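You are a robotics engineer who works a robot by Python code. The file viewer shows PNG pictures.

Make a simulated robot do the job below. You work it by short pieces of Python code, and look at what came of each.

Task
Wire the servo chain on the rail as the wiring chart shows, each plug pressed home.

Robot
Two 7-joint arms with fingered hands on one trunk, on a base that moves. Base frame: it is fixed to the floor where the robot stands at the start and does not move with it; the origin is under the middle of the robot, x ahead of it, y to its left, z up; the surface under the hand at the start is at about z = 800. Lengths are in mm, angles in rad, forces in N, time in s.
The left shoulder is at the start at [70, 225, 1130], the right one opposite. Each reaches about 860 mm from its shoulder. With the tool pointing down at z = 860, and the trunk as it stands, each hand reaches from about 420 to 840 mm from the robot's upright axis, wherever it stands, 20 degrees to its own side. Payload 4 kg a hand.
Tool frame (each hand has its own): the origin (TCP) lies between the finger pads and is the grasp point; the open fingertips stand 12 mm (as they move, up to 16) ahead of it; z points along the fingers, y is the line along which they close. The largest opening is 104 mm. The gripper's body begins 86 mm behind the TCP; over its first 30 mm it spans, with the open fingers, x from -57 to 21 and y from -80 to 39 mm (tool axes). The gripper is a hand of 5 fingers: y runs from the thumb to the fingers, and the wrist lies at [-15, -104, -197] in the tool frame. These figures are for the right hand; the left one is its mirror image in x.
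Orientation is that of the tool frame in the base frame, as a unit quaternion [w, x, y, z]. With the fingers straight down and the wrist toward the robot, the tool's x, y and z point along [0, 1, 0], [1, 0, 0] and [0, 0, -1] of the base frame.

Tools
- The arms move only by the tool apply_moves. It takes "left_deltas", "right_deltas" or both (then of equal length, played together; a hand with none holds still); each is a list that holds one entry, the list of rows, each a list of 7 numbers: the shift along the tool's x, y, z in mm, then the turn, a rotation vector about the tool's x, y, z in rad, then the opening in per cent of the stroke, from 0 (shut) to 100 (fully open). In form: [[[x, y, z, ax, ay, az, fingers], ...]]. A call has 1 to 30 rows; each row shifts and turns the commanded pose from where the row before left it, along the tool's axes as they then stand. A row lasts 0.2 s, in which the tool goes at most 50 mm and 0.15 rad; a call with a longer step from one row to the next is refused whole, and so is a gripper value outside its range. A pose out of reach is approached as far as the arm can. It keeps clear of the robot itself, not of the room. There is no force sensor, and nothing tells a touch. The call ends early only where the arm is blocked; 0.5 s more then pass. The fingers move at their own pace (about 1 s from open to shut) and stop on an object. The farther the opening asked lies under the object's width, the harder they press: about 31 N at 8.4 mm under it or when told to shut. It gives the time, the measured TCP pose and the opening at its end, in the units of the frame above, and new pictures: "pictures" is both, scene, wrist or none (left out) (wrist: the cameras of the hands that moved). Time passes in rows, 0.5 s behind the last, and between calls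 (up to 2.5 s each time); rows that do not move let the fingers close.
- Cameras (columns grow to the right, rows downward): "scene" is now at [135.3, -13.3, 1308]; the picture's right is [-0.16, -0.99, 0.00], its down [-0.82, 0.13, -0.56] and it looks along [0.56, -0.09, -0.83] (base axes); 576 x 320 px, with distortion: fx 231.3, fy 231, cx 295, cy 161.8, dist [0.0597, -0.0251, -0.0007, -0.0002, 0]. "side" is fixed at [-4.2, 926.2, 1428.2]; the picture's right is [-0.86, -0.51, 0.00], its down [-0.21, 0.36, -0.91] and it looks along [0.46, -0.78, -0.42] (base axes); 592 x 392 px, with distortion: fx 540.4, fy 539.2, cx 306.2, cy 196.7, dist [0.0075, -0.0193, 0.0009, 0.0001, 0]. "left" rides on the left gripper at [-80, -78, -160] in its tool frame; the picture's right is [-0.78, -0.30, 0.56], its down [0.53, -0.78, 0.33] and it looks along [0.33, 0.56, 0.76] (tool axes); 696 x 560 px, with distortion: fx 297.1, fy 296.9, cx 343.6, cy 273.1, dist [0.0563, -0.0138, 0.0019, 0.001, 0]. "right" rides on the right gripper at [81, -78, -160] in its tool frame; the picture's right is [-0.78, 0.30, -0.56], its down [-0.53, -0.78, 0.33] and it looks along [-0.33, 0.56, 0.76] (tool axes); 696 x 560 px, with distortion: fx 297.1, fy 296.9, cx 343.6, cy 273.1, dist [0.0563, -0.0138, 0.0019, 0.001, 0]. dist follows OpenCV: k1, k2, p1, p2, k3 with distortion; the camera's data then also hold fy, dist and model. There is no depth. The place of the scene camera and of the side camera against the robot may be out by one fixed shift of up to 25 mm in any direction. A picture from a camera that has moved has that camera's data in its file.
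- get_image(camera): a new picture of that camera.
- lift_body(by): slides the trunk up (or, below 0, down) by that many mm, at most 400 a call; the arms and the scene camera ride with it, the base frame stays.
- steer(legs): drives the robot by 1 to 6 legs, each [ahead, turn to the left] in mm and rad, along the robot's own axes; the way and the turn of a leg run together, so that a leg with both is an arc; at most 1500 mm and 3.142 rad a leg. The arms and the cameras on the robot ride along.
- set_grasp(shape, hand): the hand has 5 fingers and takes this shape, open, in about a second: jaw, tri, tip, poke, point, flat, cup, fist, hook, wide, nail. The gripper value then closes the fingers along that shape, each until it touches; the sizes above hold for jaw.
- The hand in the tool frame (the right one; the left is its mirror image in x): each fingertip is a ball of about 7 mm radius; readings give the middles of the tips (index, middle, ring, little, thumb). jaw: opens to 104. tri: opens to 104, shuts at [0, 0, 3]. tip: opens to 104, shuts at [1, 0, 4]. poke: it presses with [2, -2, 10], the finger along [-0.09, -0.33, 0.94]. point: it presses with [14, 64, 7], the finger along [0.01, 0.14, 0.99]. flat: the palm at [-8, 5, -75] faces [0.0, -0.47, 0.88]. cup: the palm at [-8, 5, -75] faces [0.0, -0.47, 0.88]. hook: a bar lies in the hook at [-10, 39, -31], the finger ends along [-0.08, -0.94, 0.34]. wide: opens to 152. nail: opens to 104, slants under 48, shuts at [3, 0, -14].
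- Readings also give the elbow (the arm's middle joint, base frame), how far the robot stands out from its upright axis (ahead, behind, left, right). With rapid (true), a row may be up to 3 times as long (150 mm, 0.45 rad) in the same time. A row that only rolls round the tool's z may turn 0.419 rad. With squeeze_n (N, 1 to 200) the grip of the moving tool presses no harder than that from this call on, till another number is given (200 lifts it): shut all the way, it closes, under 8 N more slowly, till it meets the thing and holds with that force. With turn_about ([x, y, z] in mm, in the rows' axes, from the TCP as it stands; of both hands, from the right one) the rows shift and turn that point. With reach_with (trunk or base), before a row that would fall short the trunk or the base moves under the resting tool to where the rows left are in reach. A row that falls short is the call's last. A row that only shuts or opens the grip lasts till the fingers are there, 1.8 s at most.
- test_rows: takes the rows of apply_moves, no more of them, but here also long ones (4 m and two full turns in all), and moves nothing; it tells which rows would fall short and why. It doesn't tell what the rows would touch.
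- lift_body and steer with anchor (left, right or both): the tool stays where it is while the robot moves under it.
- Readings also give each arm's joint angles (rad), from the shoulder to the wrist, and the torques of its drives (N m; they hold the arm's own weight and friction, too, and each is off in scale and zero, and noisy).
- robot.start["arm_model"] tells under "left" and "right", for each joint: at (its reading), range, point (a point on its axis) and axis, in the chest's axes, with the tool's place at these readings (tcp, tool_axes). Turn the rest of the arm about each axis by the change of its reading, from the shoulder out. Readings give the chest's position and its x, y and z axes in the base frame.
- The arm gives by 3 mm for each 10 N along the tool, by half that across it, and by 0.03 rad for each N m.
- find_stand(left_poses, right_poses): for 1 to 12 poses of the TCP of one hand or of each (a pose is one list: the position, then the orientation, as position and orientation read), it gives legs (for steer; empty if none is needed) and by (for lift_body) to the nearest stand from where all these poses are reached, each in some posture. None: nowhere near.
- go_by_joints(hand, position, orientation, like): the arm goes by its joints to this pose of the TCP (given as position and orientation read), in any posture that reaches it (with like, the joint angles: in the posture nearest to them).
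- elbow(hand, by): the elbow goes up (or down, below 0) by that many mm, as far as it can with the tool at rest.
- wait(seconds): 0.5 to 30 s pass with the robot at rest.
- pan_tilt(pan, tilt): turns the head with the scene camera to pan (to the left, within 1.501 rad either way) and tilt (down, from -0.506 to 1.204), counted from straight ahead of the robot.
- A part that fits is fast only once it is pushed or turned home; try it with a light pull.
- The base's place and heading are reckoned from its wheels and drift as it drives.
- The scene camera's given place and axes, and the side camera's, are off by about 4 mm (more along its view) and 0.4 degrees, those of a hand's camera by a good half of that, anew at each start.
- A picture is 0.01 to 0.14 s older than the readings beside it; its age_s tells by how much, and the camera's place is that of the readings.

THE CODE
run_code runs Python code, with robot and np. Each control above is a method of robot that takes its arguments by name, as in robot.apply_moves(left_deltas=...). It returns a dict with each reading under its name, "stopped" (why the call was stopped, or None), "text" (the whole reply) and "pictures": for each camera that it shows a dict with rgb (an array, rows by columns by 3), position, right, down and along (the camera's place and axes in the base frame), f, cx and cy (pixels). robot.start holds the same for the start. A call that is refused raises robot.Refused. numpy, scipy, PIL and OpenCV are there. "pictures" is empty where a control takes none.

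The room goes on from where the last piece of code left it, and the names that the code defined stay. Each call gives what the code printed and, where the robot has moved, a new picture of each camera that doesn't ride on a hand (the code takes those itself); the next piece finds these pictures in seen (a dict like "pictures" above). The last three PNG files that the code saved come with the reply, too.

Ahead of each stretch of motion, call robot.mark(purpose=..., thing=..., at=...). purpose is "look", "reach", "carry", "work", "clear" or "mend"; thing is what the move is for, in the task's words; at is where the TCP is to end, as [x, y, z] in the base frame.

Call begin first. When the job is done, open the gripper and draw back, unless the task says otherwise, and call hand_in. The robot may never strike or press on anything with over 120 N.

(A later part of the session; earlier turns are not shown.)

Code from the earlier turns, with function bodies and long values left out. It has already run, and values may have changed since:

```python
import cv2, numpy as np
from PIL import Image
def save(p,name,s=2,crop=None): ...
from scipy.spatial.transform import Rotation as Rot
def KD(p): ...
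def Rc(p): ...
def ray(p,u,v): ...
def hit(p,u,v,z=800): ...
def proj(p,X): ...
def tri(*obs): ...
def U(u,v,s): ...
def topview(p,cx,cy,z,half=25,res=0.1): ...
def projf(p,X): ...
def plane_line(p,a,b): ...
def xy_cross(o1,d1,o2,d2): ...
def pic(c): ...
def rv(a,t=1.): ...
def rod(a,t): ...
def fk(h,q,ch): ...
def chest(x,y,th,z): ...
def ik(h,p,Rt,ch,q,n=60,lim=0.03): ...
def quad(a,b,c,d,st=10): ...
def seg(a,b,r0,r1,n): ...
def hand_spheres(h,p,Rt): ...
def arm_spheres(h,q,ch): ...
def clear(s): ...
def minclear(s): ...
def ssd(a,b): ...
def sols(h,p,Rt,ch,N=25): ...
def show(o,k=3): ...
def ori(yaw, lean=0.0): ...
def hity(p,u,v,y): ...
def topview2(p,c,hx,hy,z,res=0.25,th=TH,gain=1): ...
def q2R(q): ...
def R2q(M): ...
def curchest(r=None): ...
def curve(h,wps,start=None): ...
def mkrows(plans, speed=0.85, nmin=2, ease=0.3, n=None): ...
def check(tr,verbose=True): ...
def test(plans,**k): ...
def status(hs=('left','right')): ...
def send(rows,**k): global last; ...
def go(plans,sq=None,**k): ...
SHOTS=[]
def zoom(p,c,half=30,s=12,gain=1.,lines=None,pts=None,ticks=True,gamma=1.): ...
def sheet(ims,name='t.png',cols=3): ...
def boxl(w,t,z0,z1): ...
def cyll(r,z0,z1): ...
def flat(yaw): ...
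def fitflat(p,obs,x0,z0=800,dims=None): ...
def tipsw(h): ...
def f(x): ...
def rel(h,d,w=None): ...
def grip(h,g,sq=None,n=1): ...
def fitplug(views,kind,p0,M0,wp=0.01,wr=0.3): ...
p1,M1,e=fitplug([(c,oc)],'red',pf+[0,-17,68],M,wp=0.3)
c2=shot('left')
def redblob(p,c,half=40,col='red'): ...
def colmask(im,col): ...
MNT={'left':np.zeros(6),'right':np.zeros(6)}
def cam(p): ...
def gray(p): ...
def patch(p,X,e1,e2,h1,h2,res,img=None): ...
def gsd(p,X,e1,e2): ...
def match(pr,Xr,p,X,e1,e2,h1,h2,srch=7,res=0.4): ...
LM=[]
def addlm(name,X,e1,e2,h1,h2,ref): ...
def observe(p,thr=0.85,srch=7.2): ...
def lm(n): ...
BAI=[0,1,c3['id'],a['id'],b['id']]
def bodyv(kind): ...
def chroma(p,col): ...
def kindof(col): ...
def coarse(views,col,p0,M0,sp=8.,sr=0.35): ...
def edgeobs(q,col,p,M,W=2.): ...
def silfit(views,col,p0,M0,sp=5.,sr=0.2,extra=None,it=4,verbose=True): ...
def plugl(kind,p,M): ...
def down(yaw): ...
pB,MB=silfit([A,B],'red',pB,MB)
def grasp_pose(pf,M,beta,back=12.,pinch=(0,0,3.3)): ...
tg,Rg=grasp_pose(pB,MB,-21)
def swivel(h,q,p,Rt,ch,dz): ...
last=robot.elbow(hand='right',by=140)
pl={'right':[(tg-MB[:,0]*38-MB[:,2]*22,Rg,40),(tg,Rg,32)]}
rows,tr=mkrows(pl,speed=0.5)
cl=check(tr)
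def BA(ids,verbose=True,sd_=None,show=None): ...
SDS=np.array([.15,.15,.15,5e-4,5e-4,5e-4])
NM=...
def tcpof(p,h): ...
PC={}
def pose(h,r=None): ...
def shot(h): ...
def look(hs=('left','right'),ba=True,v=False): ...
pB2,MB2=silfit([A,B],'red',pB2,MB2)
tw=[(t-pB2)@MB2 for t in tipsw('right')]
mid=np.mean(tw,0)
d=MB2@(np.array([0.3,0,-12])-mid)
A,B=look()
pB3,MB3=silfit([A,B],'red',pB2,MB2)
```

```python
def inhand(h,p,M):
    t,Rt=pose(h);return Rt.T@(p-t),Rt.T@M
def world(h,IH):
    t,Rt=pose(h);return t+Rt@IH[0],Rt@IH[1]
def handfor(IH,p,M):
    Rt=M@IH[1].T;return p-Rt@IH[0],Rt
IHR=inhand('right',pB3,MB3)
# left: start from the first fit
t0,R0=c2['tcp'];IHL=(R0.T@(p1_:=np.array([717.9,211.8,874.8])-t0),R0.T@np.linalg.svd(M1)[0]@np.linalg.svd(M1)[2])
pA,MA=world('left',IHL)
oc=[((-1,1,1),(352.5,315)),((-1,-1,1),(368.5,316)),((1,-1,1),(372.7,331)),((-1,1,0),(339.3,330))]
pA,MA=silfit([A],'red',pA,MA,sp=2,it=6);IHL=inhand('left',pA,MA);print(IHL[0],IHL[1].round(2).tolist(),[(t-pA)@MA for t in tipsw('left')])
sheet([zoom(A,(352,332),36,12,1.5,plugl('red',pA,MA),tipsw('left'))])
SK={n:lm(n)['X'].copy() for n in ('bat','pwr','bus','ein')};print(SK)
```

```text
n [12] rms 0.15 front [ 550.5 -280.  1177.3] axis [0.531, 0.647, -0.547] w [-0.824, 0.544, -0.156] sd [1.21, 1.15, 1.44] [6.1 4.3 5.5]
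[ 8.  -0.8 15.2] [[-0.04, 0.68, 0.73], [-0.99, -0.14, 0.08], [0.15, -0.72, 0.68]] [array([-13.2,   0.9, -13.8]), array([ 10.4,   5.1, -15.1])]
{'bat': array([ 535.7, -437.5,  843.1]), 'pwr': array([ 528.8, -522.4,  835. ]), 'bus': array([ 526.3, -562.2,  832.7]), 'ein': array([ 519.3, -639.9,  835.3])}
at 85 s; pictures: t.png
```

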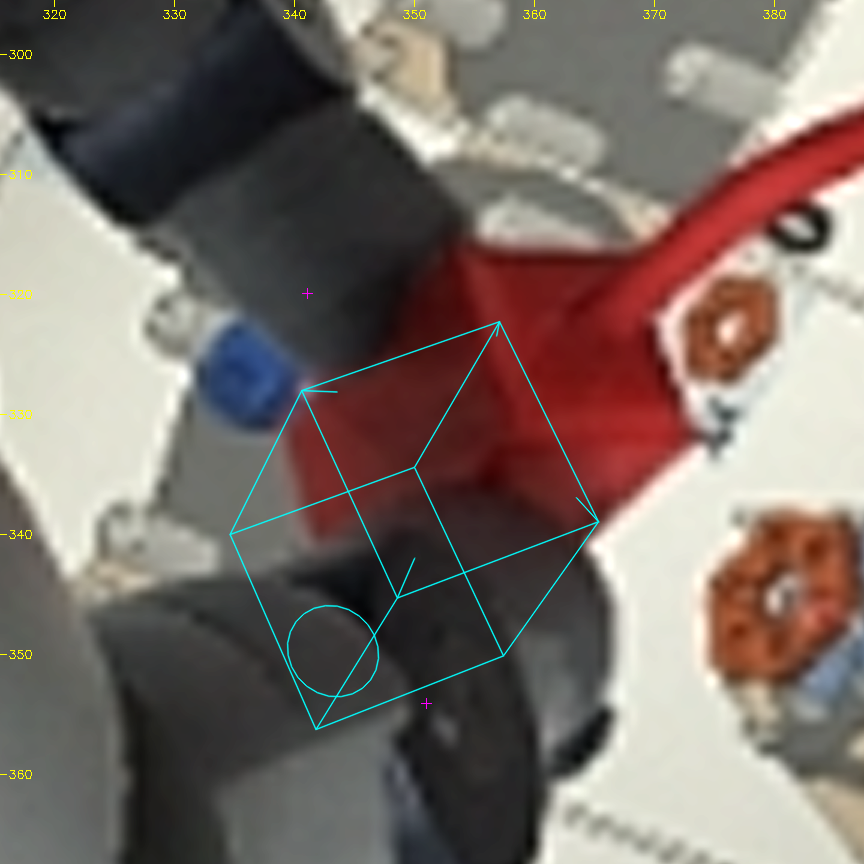

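```python
TIPOBS=[(3,0,(340.3,304.5)),(3,4,(359.5,362.5)),(15,0,(348.2,291.5)),(15,4,(318,375.5)),(17,4,(322,364))]
def tipres(m):
    e=[]
    for i,k,uv in TIPOBS:
        s=SHOTS[i];h=s['hand'];x=m[int(h=='right')];q=dict(s);R0=NM[h][1];q['position']=NM[h][0]+R0@x[:3];M=R0@rv(x[3:]);q['right'],q['down'],q['along']=M.T
        e.append(projf(q,s['tips'][k])[0]-uv)
    return np.concatenate(e)
print(tipres(np.zeros((2,6))),tipres(np.array([MNT['left'],MNT['right']])))
SDS=np.array([.4,.4,.4,1e-3,1e-3,1e-3])
def BA(ids,verbose=True,sd_=None,show=None):
    sd_=SDS if sd_ is None else sd_
    ls=[l for l in LM if len([i for i in l['obs'] if i in ids])>=2];ix={i:k for k,i in enumerate(ids)};ns=len(ids)
    O=[(k,i,l['obs'][i]) for k,l in enumerate(ls) for i in l['obs'] if i in ix]
    R0=np.array([Rc(SHOTS[i]) for i in ids]);P0=np.array([SHOTS[i]['position'] for i in ids]);hi=np.array([SHOTS[i]['hand']=='right' for i in ids])*1
    ok=np.array([o[0] for o in O]);oi=np.array([ix[o[1]] for o in O]);ou=np.array([o[2] for o in O]);p=SHOTS[0];k1,k2,p1,p2,_=p['dist']
    sm=np.array([2,2,2.5,.005,.005,.005])
    def res(t,X):
        Rr=R0@Rot.from_rotvec(t[:,3:]).as_matrix();Pp=P0+np.einsum('nij,nj->ni',R0,t[:,:3])
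        Xc=np.einsum('ni,nij->nj',X[ok]-Pp[oi],Rr[oi]);u=Xc[:,0]/Xc[:,2];v=Xc[:,1]/Xc[:,2];r2=u*u+v*v;g=1+k1*r2+k2*r2*r2
        return np.stack([p['f']*(u*g+2*p1*u*v+p2*(r2+2*u*u))+p['cx'],p['fy']*(v*g+p1*(r2+2*v*v)+2*p2*u*v)+p['cy']],1)-ou
    x=np.r_[(MNT['left']/sm),(MNT['right']/sm),np.concatenate([np.clip(SHOTS[i].get('d',np.zeros(6))/sd_,-3,3) for i in ids]),np.concatenate([l['X'] for l in ls])];npar=12+6*ns;no=len(O);ar=np.arange(no)
    for it in range(6):
        t=(x[:12].reshape(2,6)*sm)[hi]+x[12:npar].reshape(ns,6)*sd_;X=x[npar:].reshape(-1,3);e=res(t,X);J=np.zeros((no,2,len(x)))
        for j in range(6):
            h=1e-3 if j<3 else 1e-6;t2=t.copy();t2[:,j]+=h;D=(res(t2,X)-e)/h;J[ar,:,hi[oi]*6+j]=D*sm[j];J[ar,:,12+oi*6+j]=D*sd_[j]
        for j in range(3):
            X2=X.copy();X2[:,j]+=1e-3;J[ar,:,npar+ok*3+j]=(res(t,X2)-e)/1e-3
        w=1/0.12/np.sqrt(1+(e**2).sum(1)/0.3**2);Jw=(J*w[:,None,None]).reshape(-1,len(x));ew=(e*w[:,None]).ravel()
        et=tipres(x[:12].reshape(2,6)*sm);Jt=np.zeros((len(et),len(x)))
        for j in range(12):
            y=x[:12].copy();y[j]+=1e-3;Jt[:,j]=(tipres(y.reshape(2,6)*sm)-et)/1e-3
        Jw=np.vstack([Jw,Jt/1.2]);ew=np.r_[ew,et/1.2]
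        pr=np.r_[np.ones(npar),np.zeros(len(x)-npar)];H=Jw.T@Jw+np.diag(pr+(1-pr)*2e-3);x=x-np.linalg.solve(H,Jw.T@ew+pr*x)
    MNT['left'],MNT['right']=x[:12].reshape(2,6)*sm
    for k,i in enumerate(ids):SHOTS[i]['d']=x[12+6*k:18+6*k]*sd_
    for k,l in enumerate(ls):l['X']=x[npar+3*k:npar+3+3*k].copy()
    if verbose:
        sg=np.sqrt(np.diag(np.linalg.inv(H)))[:12].reshape(2,6)*sm
        for k,h in enumerate(MNT):print(h,MNT[h][:3],MNT[h][3:]*1e3,'+-',sg[k,:3],sg[k,3:]*1e3)
        print('tips',et)
        for k,i in enumerate(ids):
            if show is None or k>=len(ids)-show:print(i,SHOTS[i]['hand'],(oi==k).sum(),np.sqrt((e[oi==k]**2).mean()).round(2) if (oi==k).any() else '',SHOTS[i]['d'][:3].round(2).tolist(),SHOTS[i]['d'][3:]*1e3)
BA(BAI)
A,B=cam(SHOTS[A['id']]),cam(SHOTS[B['id']])
pB3,MB3=silfit([A,B],'red',pB3,MB3);IHR=inhand('right',pB3,MB3);print([(t-pB3)@MB3 for t in tipsw('right')])
k=20/21.5
oc=[((-1,1,k),(353,315.5)),((-1,-1,k),(369.5,316.5)),((1,-1,k),(373.3,332.3)),((-1,1,0),(338.7,330))]
pA,MA,e=fitplug([(A,oc)],'red',*world('left',(np.array([9,0,10.]),R0.T@flat(1.5)@rv([-0.22,0,0]))),wp=0.2,wr=1);print(e)
pA,MA=silfit([A],'red',pA,MA,sp=2,it=4);IHL=inhand('left',pA,MA);print(IHL[0],IHL[1].round(2).tolist(),[(t-pA)@MA for t in tipsw('left')])
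sheet([zoom(A,(352,332),36,12,1.5,plugl('red',pA,MA),tipsw('left'))])
```

```text
[ 3.1 -1.8  4.  -1.2 -0.5  0.7  0.9  0.6  1.   2. ] [-3.4  4.1 -3.   6.  -0.9 -2.8  0.1 -1.2  0.3 -0. ]
left [ 2.6 -3.1  0. ] [-1.9  2.3  0.7] +- [0.5 0.4 0.6] [1.3 1.1 1. ]
right [-0.2 -0.6  3.2] [-7.8  2.3  0.1] +- [0.4 0.4 0.7] [1.1 1.1 1.1]
tips [-1.3  2.1 -0.9  3.3 -0.8 -0.4  0.3  1.   0.4  2.2]
0 left 46 0.03 [0.04, -0.47, 0.04] [-0.3  0.4 -0.5]
1 right 31 0.03 [-0.02, 0.1, -0.4] [ 0.7  0.4 -0.5]
7 left 7 0.05 [-0.36, 0.44, -0.19] [-1.  -0.2  0.8]
14 left 36 0.03 [0.19, -0.26, 0.06] [ 0.7  0.1 -0.1]
15 right 37 0.05 [-0.46, 0.27, -0.02] [-0.4 -0.3 -1.1]
16 left 32 0.02 [0.19, -0.26, 0.08] [ 0.6  0.1 -0.1]
17 right 18 0.04 [-0.02, -0.23, 0.01] [-0.3 -0.4  0.8]
18 left 31 0.02 [0.16, -0.25, 0.08] [ 0.6  0.1 -0.1]
19 right 17 0.04 [-0.06, -0.22, 0.02] [-0.3 -0.3  0.8]
20 left 32 0.09 [0.26, -0.26, 0.15] [ 0.5  0.  -0.1]
21 right 18 0.04 [0.54, -0.47, 0.66] [0.7 0.9 0.1]
n [40, 39] rms 0.26 front [ 518.1 -334.4  945.8] axis [0.019, 0.074, -0.997] w [-0.933, 0.359, 0.009] sd [0.07, 0.08, 0.26] [0.5 0.4 0.6]
[array([ 1.7,  8.4, -9.9]), array([  1.3, -11.4,  -9.8])]
0.43091744448591085
n [48] rms 0.29 front [ 552.7 -282.4 1176.2] axis [0.561, 0.788, -0.253] w [-0.812, 0.584, 0.017] sd [0.7, 0.26, 0.85] [1.3 1.  0.7]
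[ 7.1  2.4 16.2] [[0.03, 0.41, 0.91], [-1.0, 0.02, 0.02], [-0.01, -0.91, 0.41]] [array([ -8.8,   8.8, -12.4]), array([ 15.2,   9. , -12.2])]
at 85 s; pictures: t.png
```

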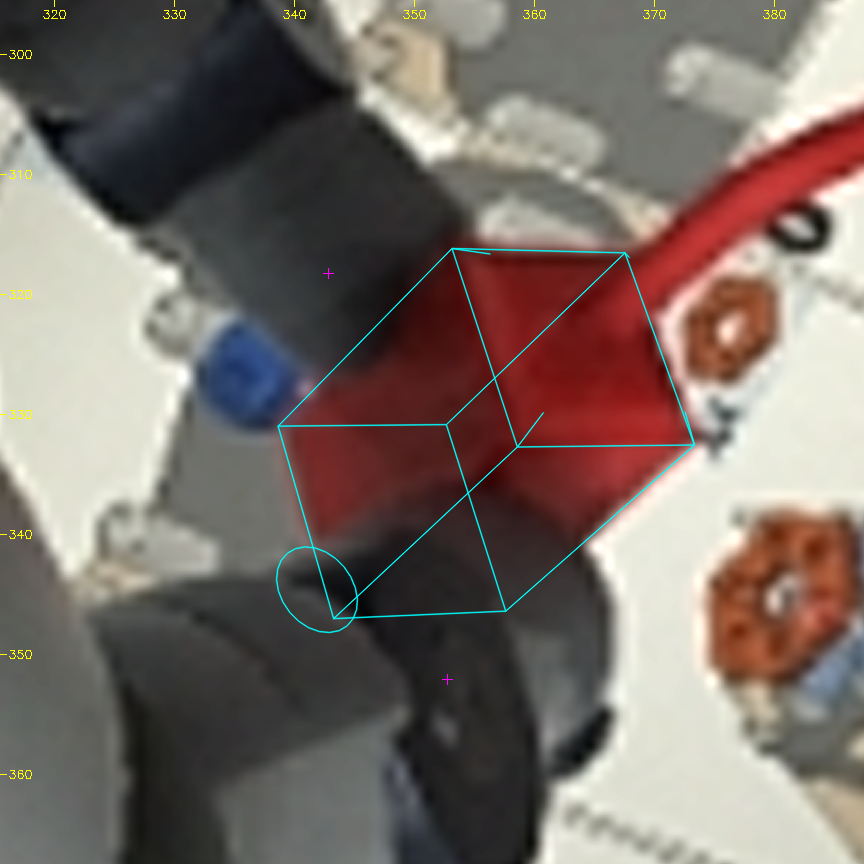

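```python
pl={'left':[((535,-255,1120),ori(-22,25)),((512,-300,1010),ori(-15,52)),((503,-372,950),ori(-12,62))],
    'right':[((525,-410,990),ori(78,-21)),((530,-440,1045),ori(86,-21)),((530,-440,1060),ori(90,-21))]}
test(pl,speed=0.7)
```

```text
rows 19 ikerr 0.0002 mutual 94
  left clear (106, 'cyc', 19) low 920 q [0.3, 0.74, -1.1, 2.0, 0.49, -0.28, 1.36] elbow [ 326.8  110.7 1077.3]
  right clear (69, 'chart', 0) low 946 q [1.47, 0.8, -1.69, 1.79, 2.16, -1.09, -0.69] elbow [ 404.4 -780.6 1292.5]
every row is in reach
at 85 s; pictures: scene, side
```

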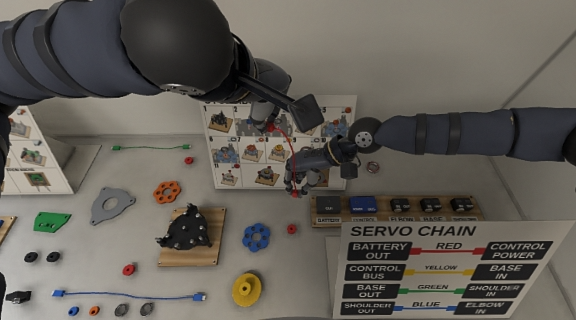

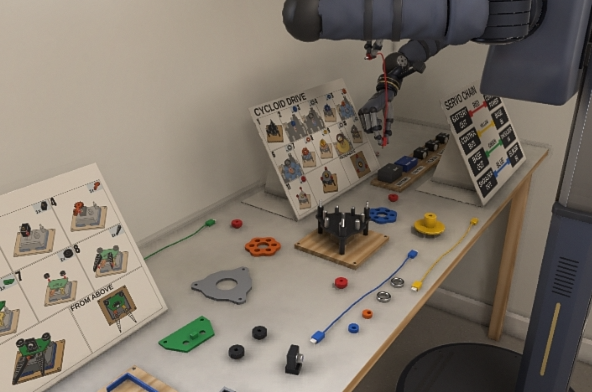

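```python
robot.mark(purpose='carry',thing='red cable',at=[503,-372,950])
pl={'left':[((535,-278,1110),ori(-22,25)),((512,-305,1010),ori(-15,52)),((503,-372,950),ori(-12,62))],
    'right':[((525,-398,985),ori(78,-21)),((530,-438,1045),ori(86,-21)),((530,-440,1060),ori(90,-21))]}
rows,tr=mkrows(pl,speed=0.7);check(tr);print(np.linalg.norm(tr['left'][0]-tr['right'][0],axis=1))
go(pl,speed=0.7)
A,B=look(v=True);save(A,'l.png',2);save(B,'r.png',2)
```

```text
rows 19 ikerr 0.0002 mutual 80
  left clear (106, 'cyc', 19) low 920 q [0.3, 0.74, -1.11, 2.0, 0.48, -0.28, 1.38] elbow [ 328.   111.1 1078.2]
  right clear (69, 'chart', 0) low 946 q [1.47, 0.8, -1.69, 1.79, 2.16, -1.09, -0.69] elbow [ 404.4 -780.5 1292.6]
[238.9 237.6 235.  230.7 224.1 214.8 203.7 192.3 181.2 171.1 159.7 148.8 141.6 138.9 138.7 135.7 131.9 130.5 131.1 132.1]
left err [-0.3  0.8  0.1] [0.04, -0.23, -0.03]
right err [-0.2  1.   0.8] [-0.05, 0.02, 0.0]
left [501.8, -371.9, 949.7] open 11.8 q [0.291, 0.735, -1.096, 2.004, 0.494, -0.283, 1.354] elb [324.6, 110.6, 1073.3]
right [531.6, -439.9, 1060.4] open 6.1 q [1.484, 0.794, -1.702, 1.789, 2.168, -1.079, -0.696] elb [407.2, -777.2, 1294.7]
left [ 2.5 -3.   0. ] [-3.1  2.4 -0.1] +- [0.3 0.3 0.4] [0.8 0.9 0.8]
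right [-0.3 -0.8  3.2] [-7.7  1.9 -1. ] +- [0.3 0.3 0.4] [0.9 0.8 0.9]
tips [-1.2  1.5 -0.8  2.7 -0.5 -0.2  0.4  1.3  0.6  2.5]
22 left 22 0.03 [0.08, 0.15, 0.64] [-1.4  0.1  0.3]
23 right 24 0.05 [0.29, 0.79, 0.25] [-0.2  0.7 -0.9]
at 89 s; pictures: scene, side, l.png, r.png
```

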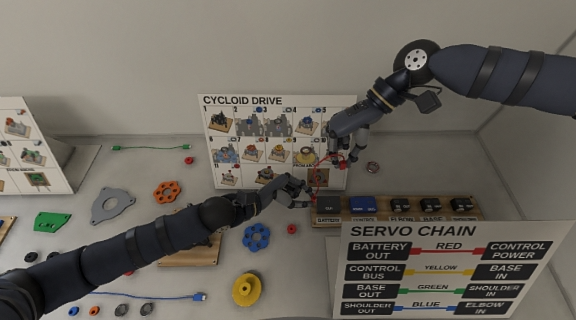

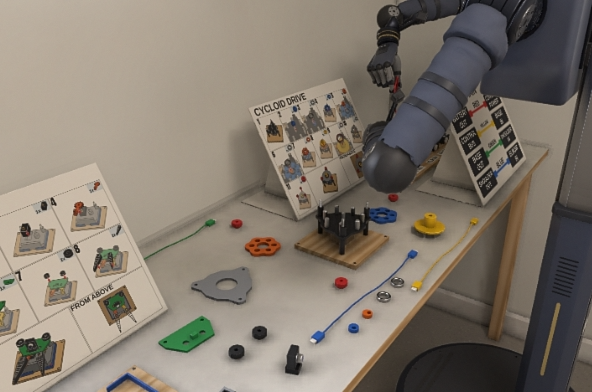

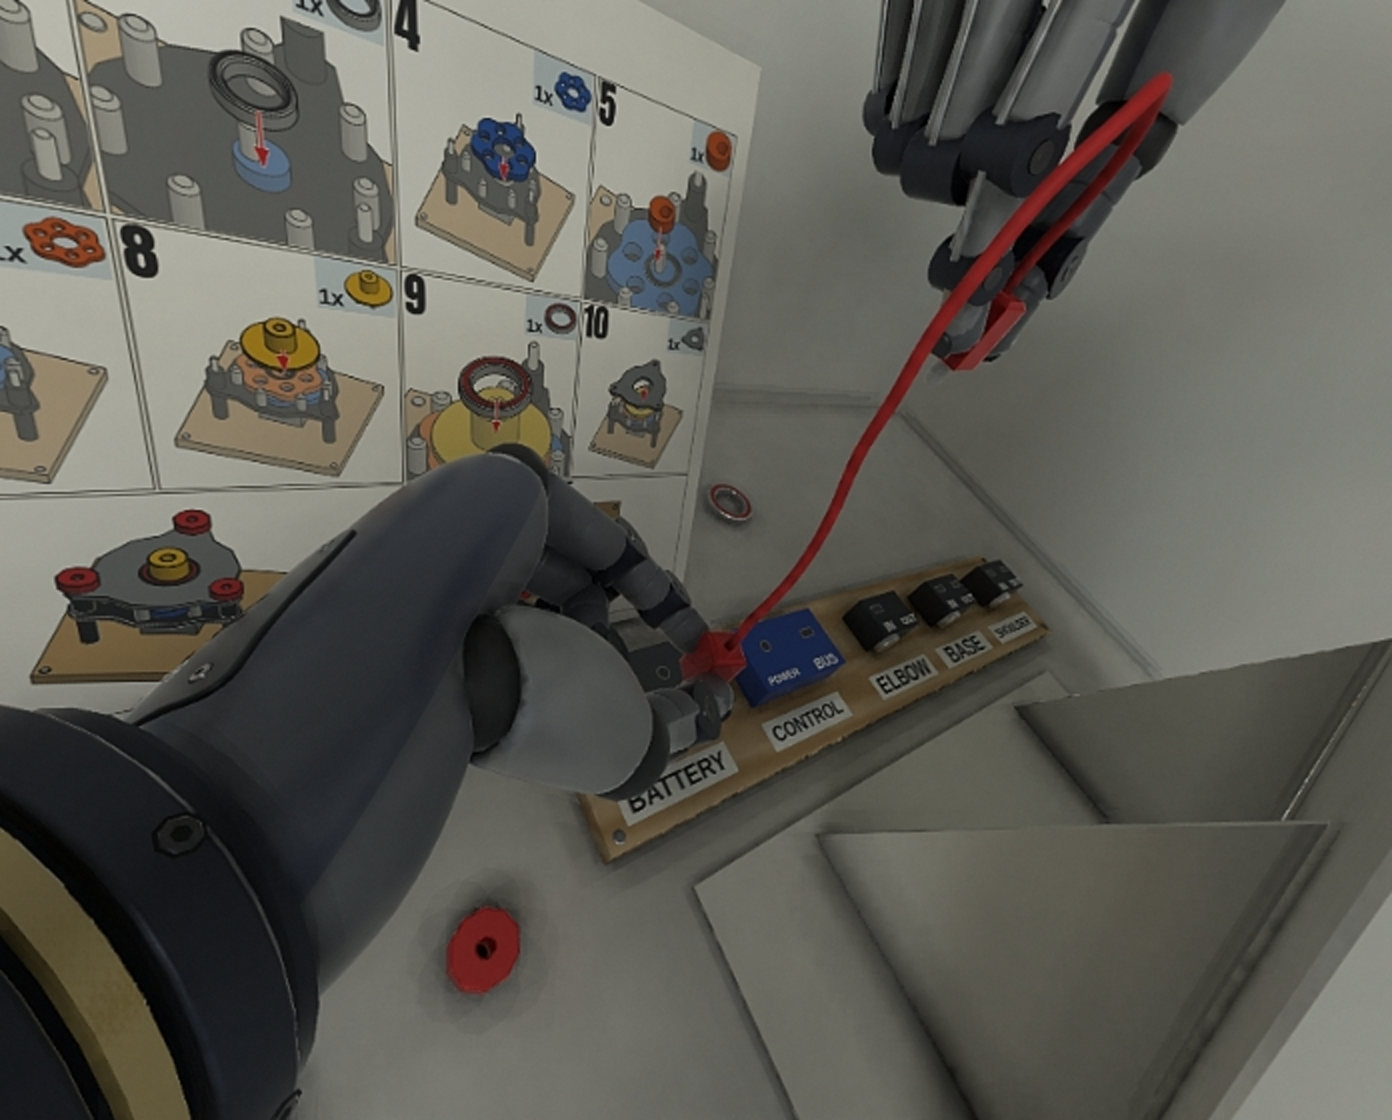

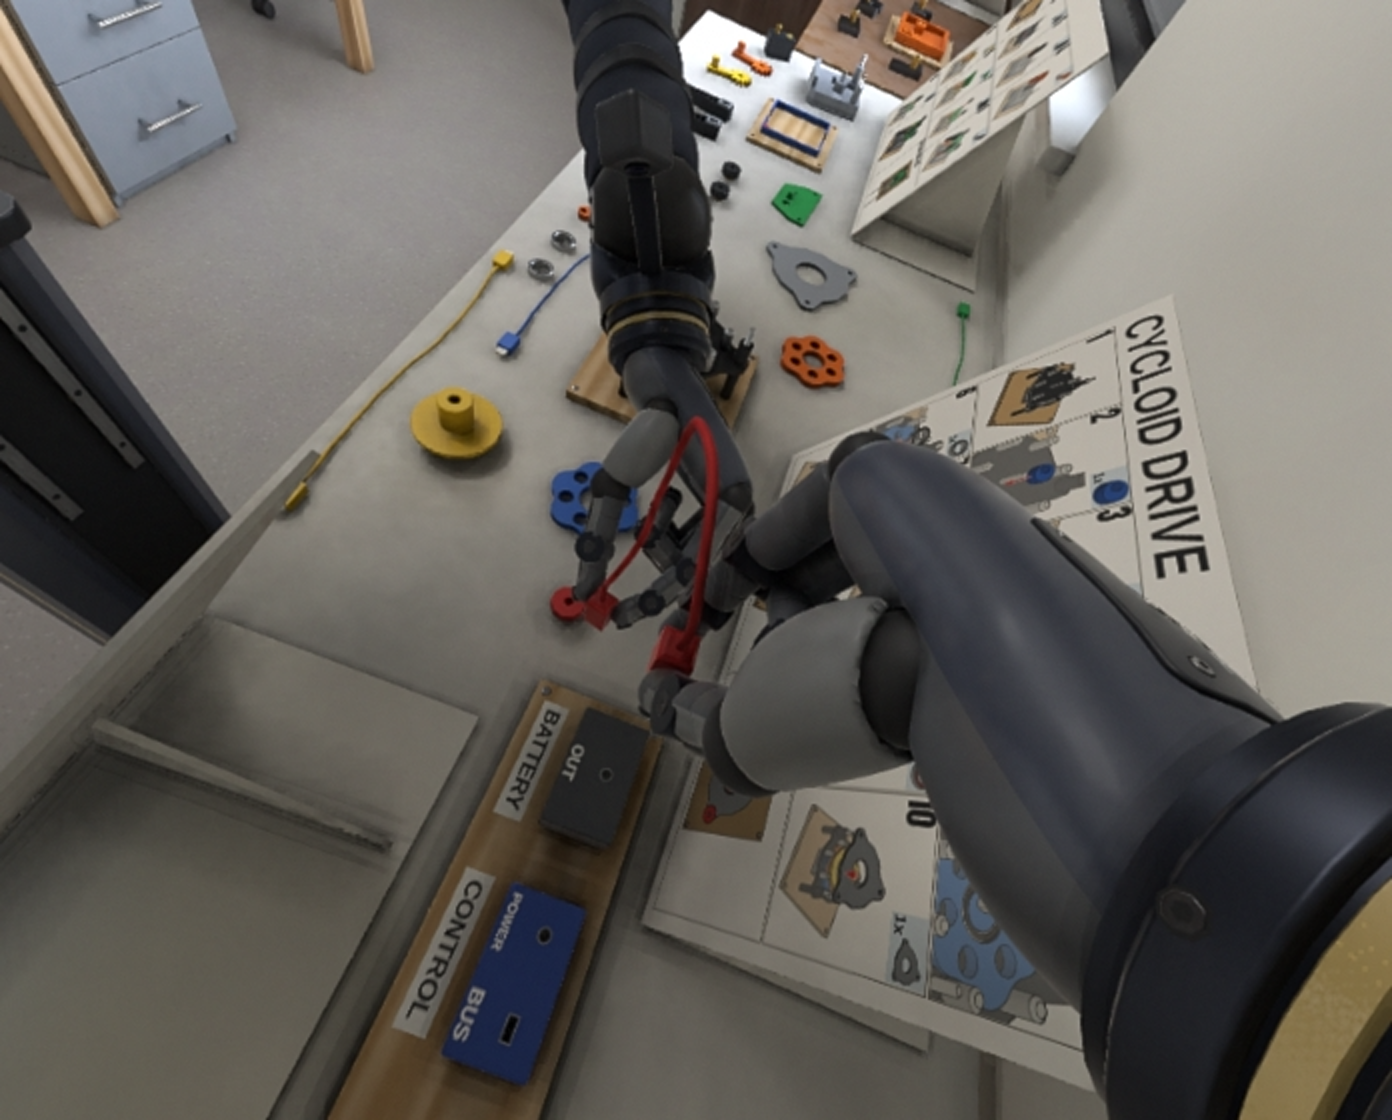

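```python
pB,MB=silfit([A,B],'red',*world('right',IHR),it=5);print('B in hand',IHR[0],inhand('right',pB,MB)[0],np.degrees(Rot.from_matrix(inhand('right',pB,MB)[1]@IHR[1].T).as_rotvec()))
p0,M0=world('left',(IHL[0]+np.array([-2.5,-2.4,-5]),IHL[1]))
pA,MA=silfit([A,B],'red',p0,M0,it=6);print([(t-pA)@MA for t in tipsw('left')],inhand('left',pA,MA))
sheet([zoom(q,p-M[:,2]*8,30,10,1.5,plugl('red',p,M)) for p,M in ((pA,MA),(pB,MB)) for q in (A,B)],cols=2)
```

```text
n [51, 41] rms 0.16 front [ 529.6 -441.1 1048.4] axis [0.018, -0.066, -0.998] w [-1.0, 0.017, -0.019] sd [0.04, 0.11, 0.05] [0.9 0.3 0.5]
B in hand [-4.5  0.3 11.8] [-4.5 -2.1 11.6] [ 2.9 -0.1  0.5]
n [49, 36] rms 0.25 front [ 500.2 -380.1  938.7] axis [0.008, 0.01, -1.0] w [-0.953, 0.302, -0.004] sd [0.05, 0.08, 0.1] [0.6 0.5 0.9]
[array([-10.3,   6.5, -10.6]), array([ 12.2,   7.3, -10.7])] (array([ 5.7,  0.1, 13.5]), array([[ 0. ,  0.5,  0.9],
       [-1. ,  0. ,  0. ],
       [-0. , -0.9,  0.5]]))
at 89 s; pictures: t.png
```

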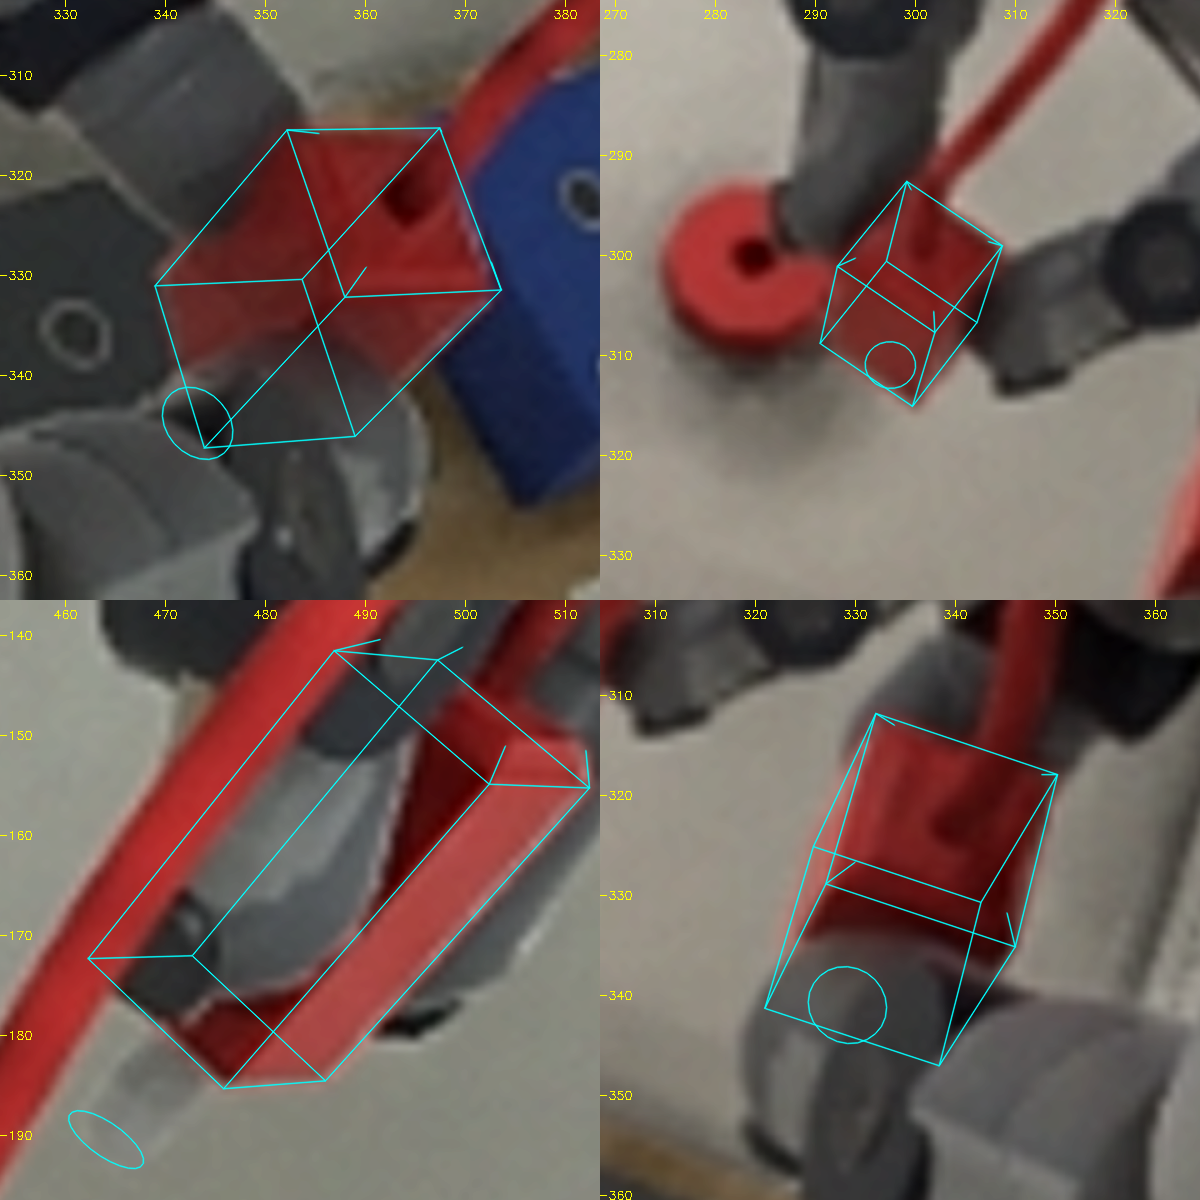

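```python
robot.mark(purpose='reach',thing='red cable, first plug (centred grip)',at=[500,-378,950])
grip('left',45)
t,Rt=pose('left')
go({'left':[(t+np.array([4,22,8]),ori(-12,42),45)]},speed=0.5)
last=robot.wait(seconds=2)
A,B=look();save(A,'l.png',2);save(B,'r.png',2)
```

```text
left opening 47.3 [0.7, 29.4, 4.3] [0.4, -31.3, 3.1] [501.9, -371.9, 949.8]
left err [-0.1 -1.  -1. ] [0.19, 0.14, 0.12]
left [506.5, -349.8, 956.6] open 47.4 q [0.374, 0.74, -1.089, 2.178, 0.353, -0.754, 1.37] elb [344.2, 110.4, 1089.3]
at 95 s; pictures: scene, side, l.png, r.png
```

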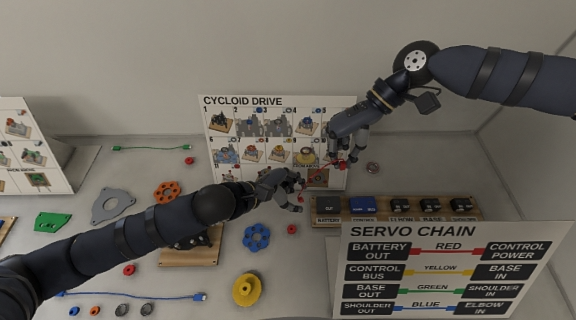

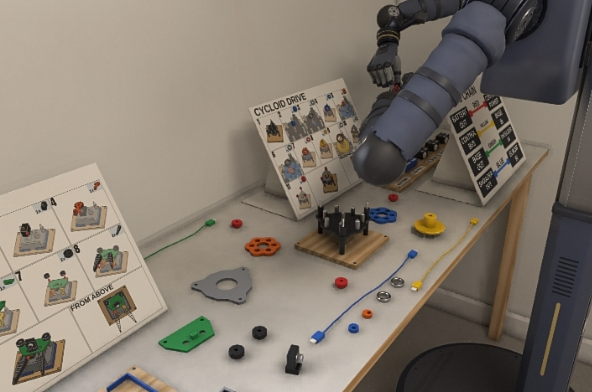

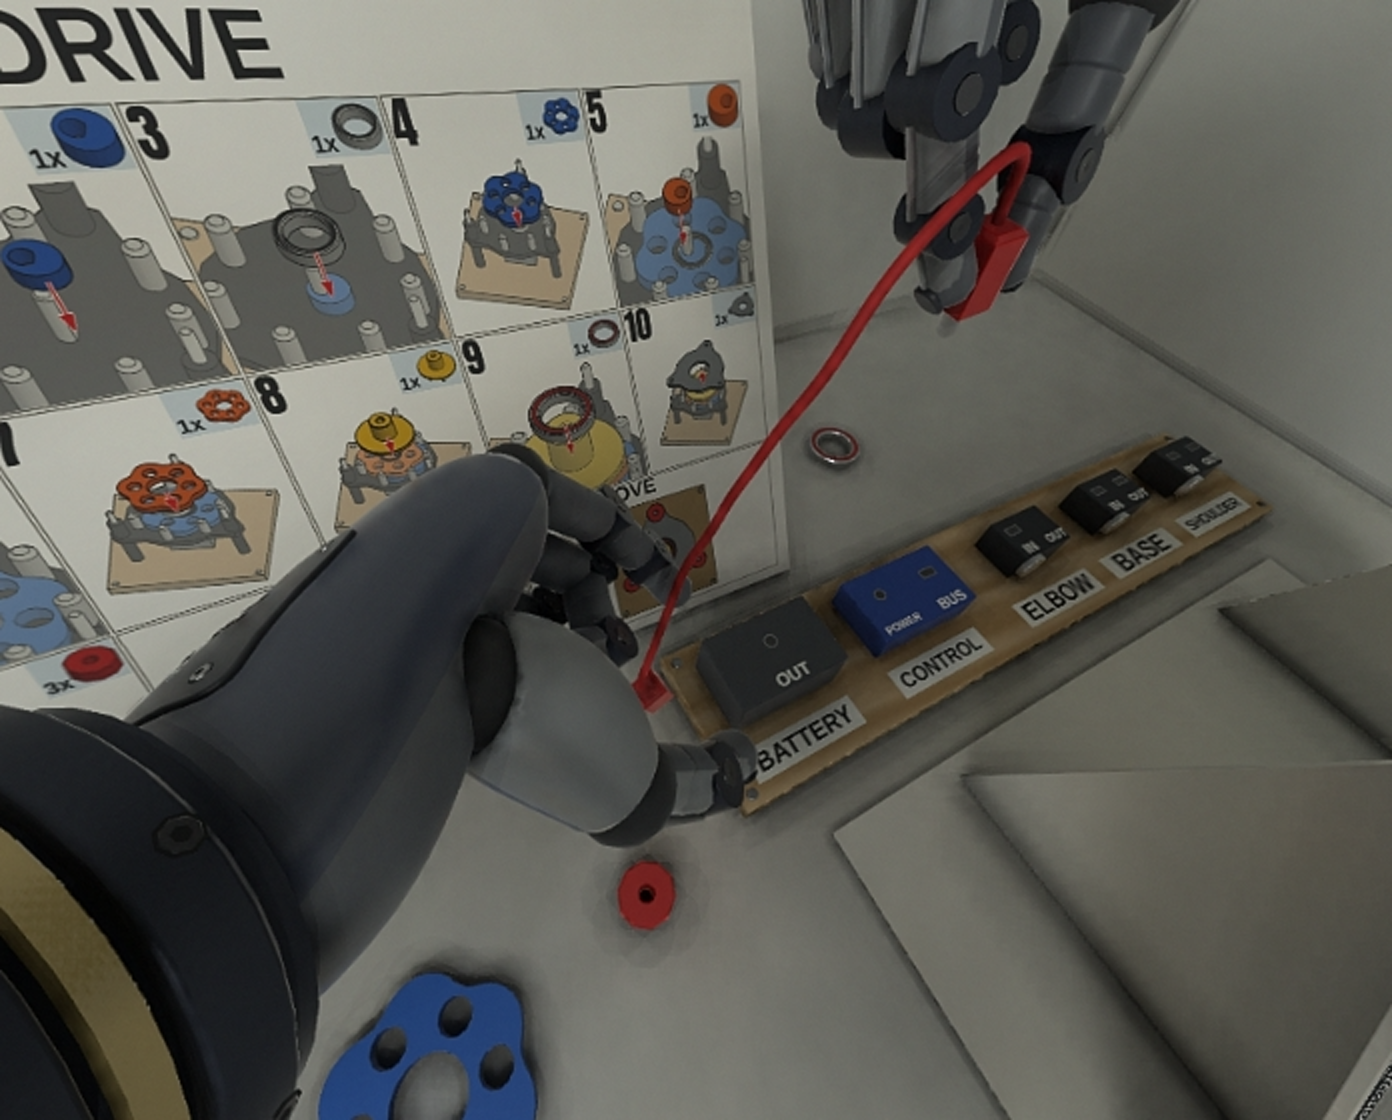

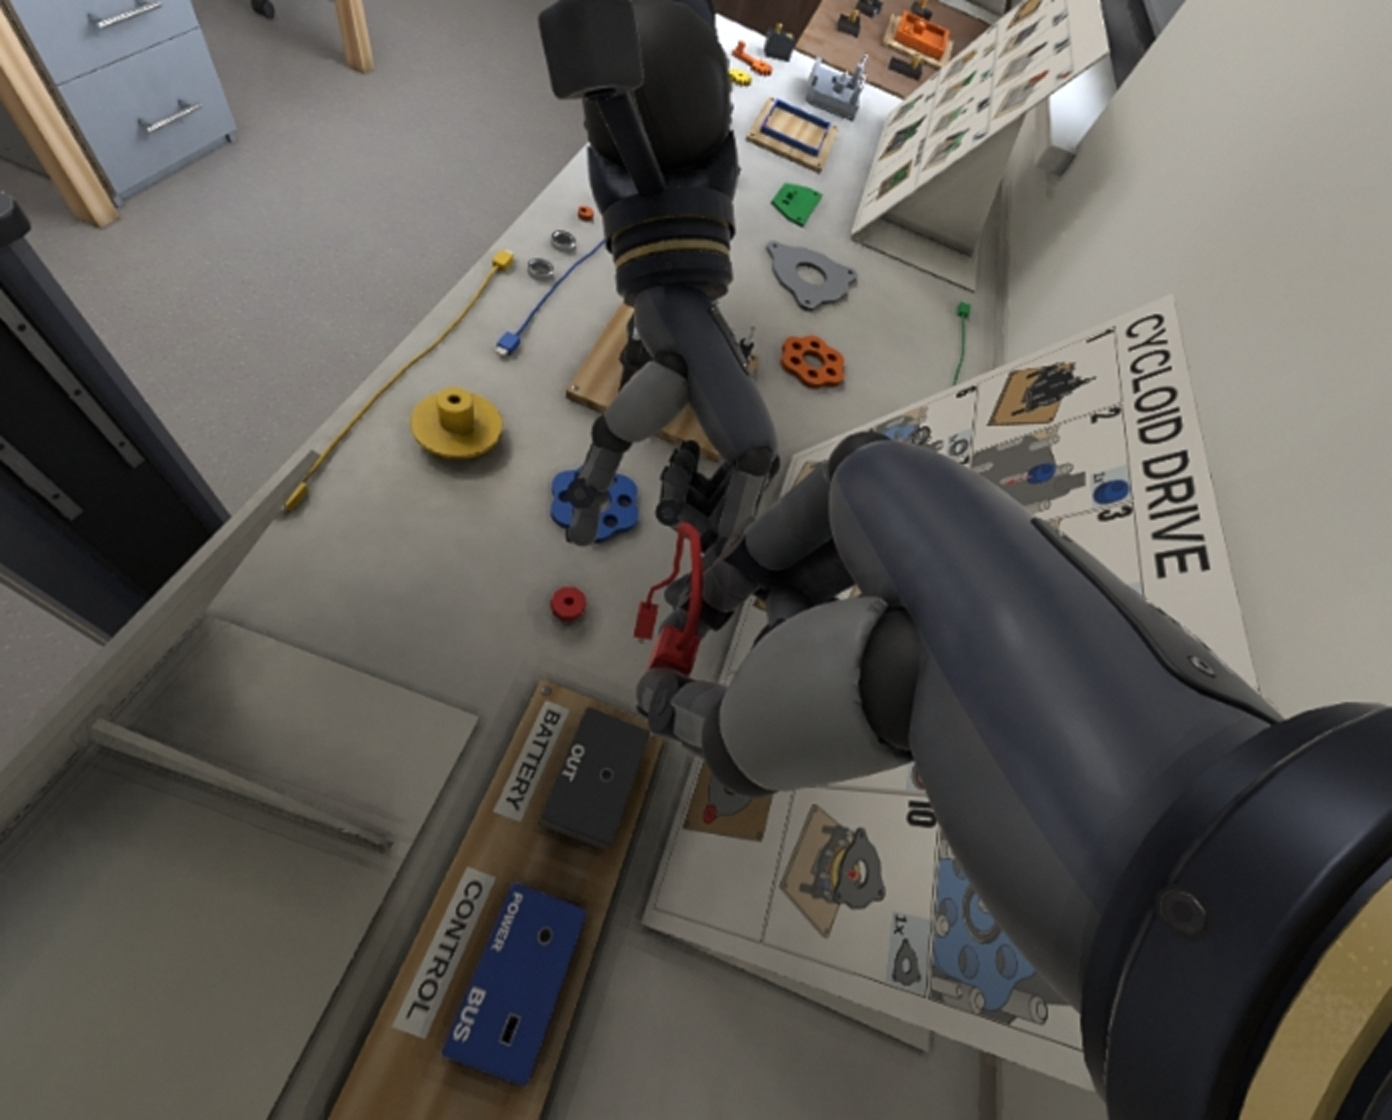

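```python
A,B=look()
ua=redblob(A,(325,346),12);ub=redblob(B,(323,309),6);X,e=tri((A,*U(651,692,2)),(B,*U(646,620,2)));print(X,e,ua,ub)
pA,MA=silfit([A,B],'red',X+[0,0,-10],down(80)@rv([0.1,0,0]),it=8,sr=0.5)
sheet([zoom(q,pA-MA[:,2]*8,30,10,1.5,plugl('red',pA,MA)) for q in (A,B)],cols=2)
```

```text
[ 528.2 -351.9  892.2] [0.3 0.3] [324.4 343.1] [325.5 312.9]
n [43, 36] rms 0.27 front [ 529.5 -355.1  882.8] axis [0.131, -0.287, -0.949] w [-0.991, -0.073, -0.114] sd [0.09, 0.12, 0.31] [1.  0.5 0.8]
at 95 s; pictures: t.png
```

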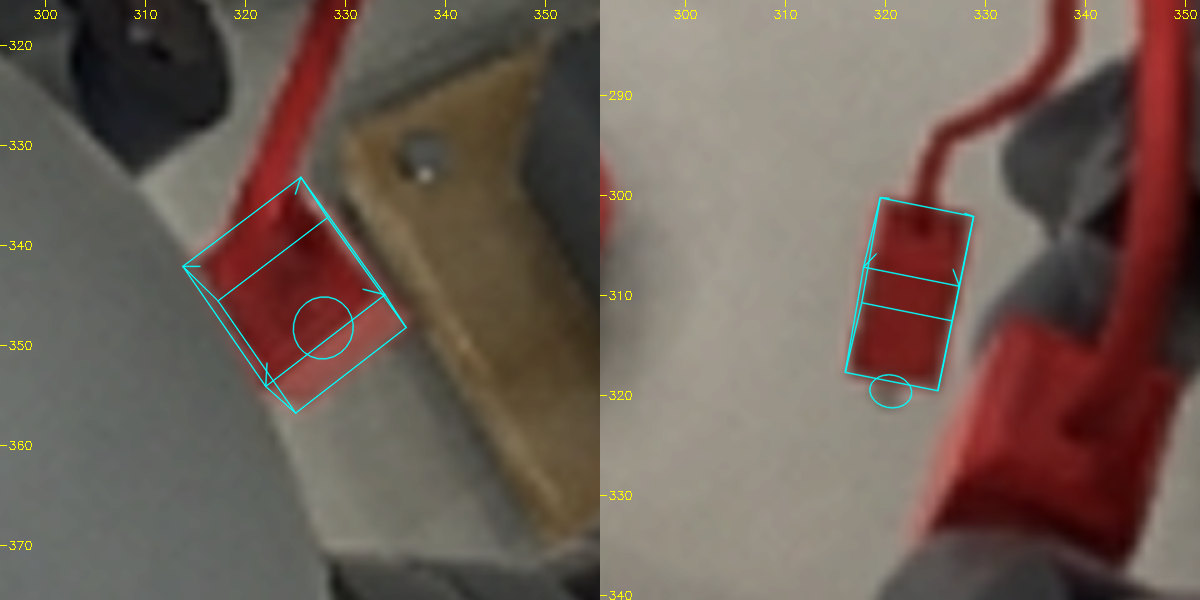

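```python
for s_ in (0.5,0.7):
    last=robot.wait(seconds=s_);A,B=look(ba=False);print(last['clock']);pA,MA=silfit([A,B],'red',pA,MA,it=8,sr=0.5)
print(tipsw('left'))
sc=pic('scene');sd=pic('side')
sheet([zoom(A,(335,300),50,8,1.8),zoom(B,(335,285),40,10,1.8),zoom(sc,(315,185),40,10,1.8)],cols=3)
```

```text
95.2
n [29, 24] rms 0.38 front [ 525.9 -357.6  879.8] axis [-0.033, -0.158, -0.987] w [-0.994, 0.112, 0.016] sd [0.14, 0.14, 0.45] [0.7 0.8 1.4]
96.9
n [] rms nan front [ 525.9 -357.6  879.8] axis [-0.033, -0.158, -0.987] w [-0.994, 0.112, 0.016] sd [5.0, 5.0, 5.0] [28.6 28.6 28.6]
[array([ 534.2, -360.8,  953.6]), array([ 476.1, -343.2,  954.9])]
at 98 s; pictures: scene, side
```

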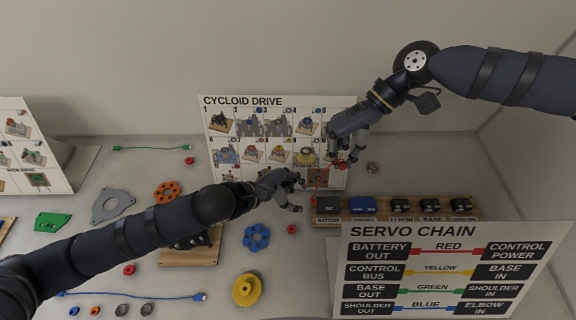

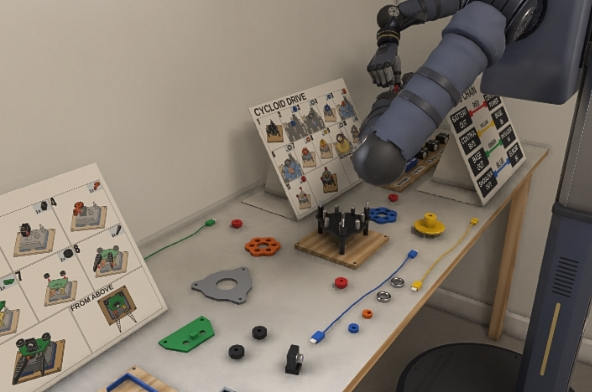

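```python
NS=[0]
def sheet(ims,name=None,cols=3):
    NS[0]+=1;name=name or 'v%d.png'%NS[0]
    h=max(i.shape[0] for i in ims);w=max(i.shape[1] for i in ims);rows=(len(ims)+cols-1)//cols;cols=min(cols,len(ims))
    o=np.zeros((rows*h,cols*w,3),np.uint8)
    for k,i in enumerate(ims):o[k//cols*h:k//cols*h+i.shape[0],k%cols*w:k%cols*w+i.shape[1]]=i
    Image.fromarray(o).save(name)
def full(q,s=1.3): return cv2.resize(q['rgb'],None,fx=s,fy=s,interpolation=cv2.INTER_CUBIC)
last=robot.wait(seconds=4)
A,B=look(ba=False);A0,B0=A,B
last=robot.wait(seconds=0.5)
A,B=look(ba=False)
sheet([zoom(A0,(350,320),50,7,1.8),zoom(B0,(335,305),50,7,1.8),zoom(A,(350,320),50,7,1.8),zoom(B,(335,305),50,7,1.8)],cols=2)
```

```text
at 104 s; pictures: scene, side, v1.png
```

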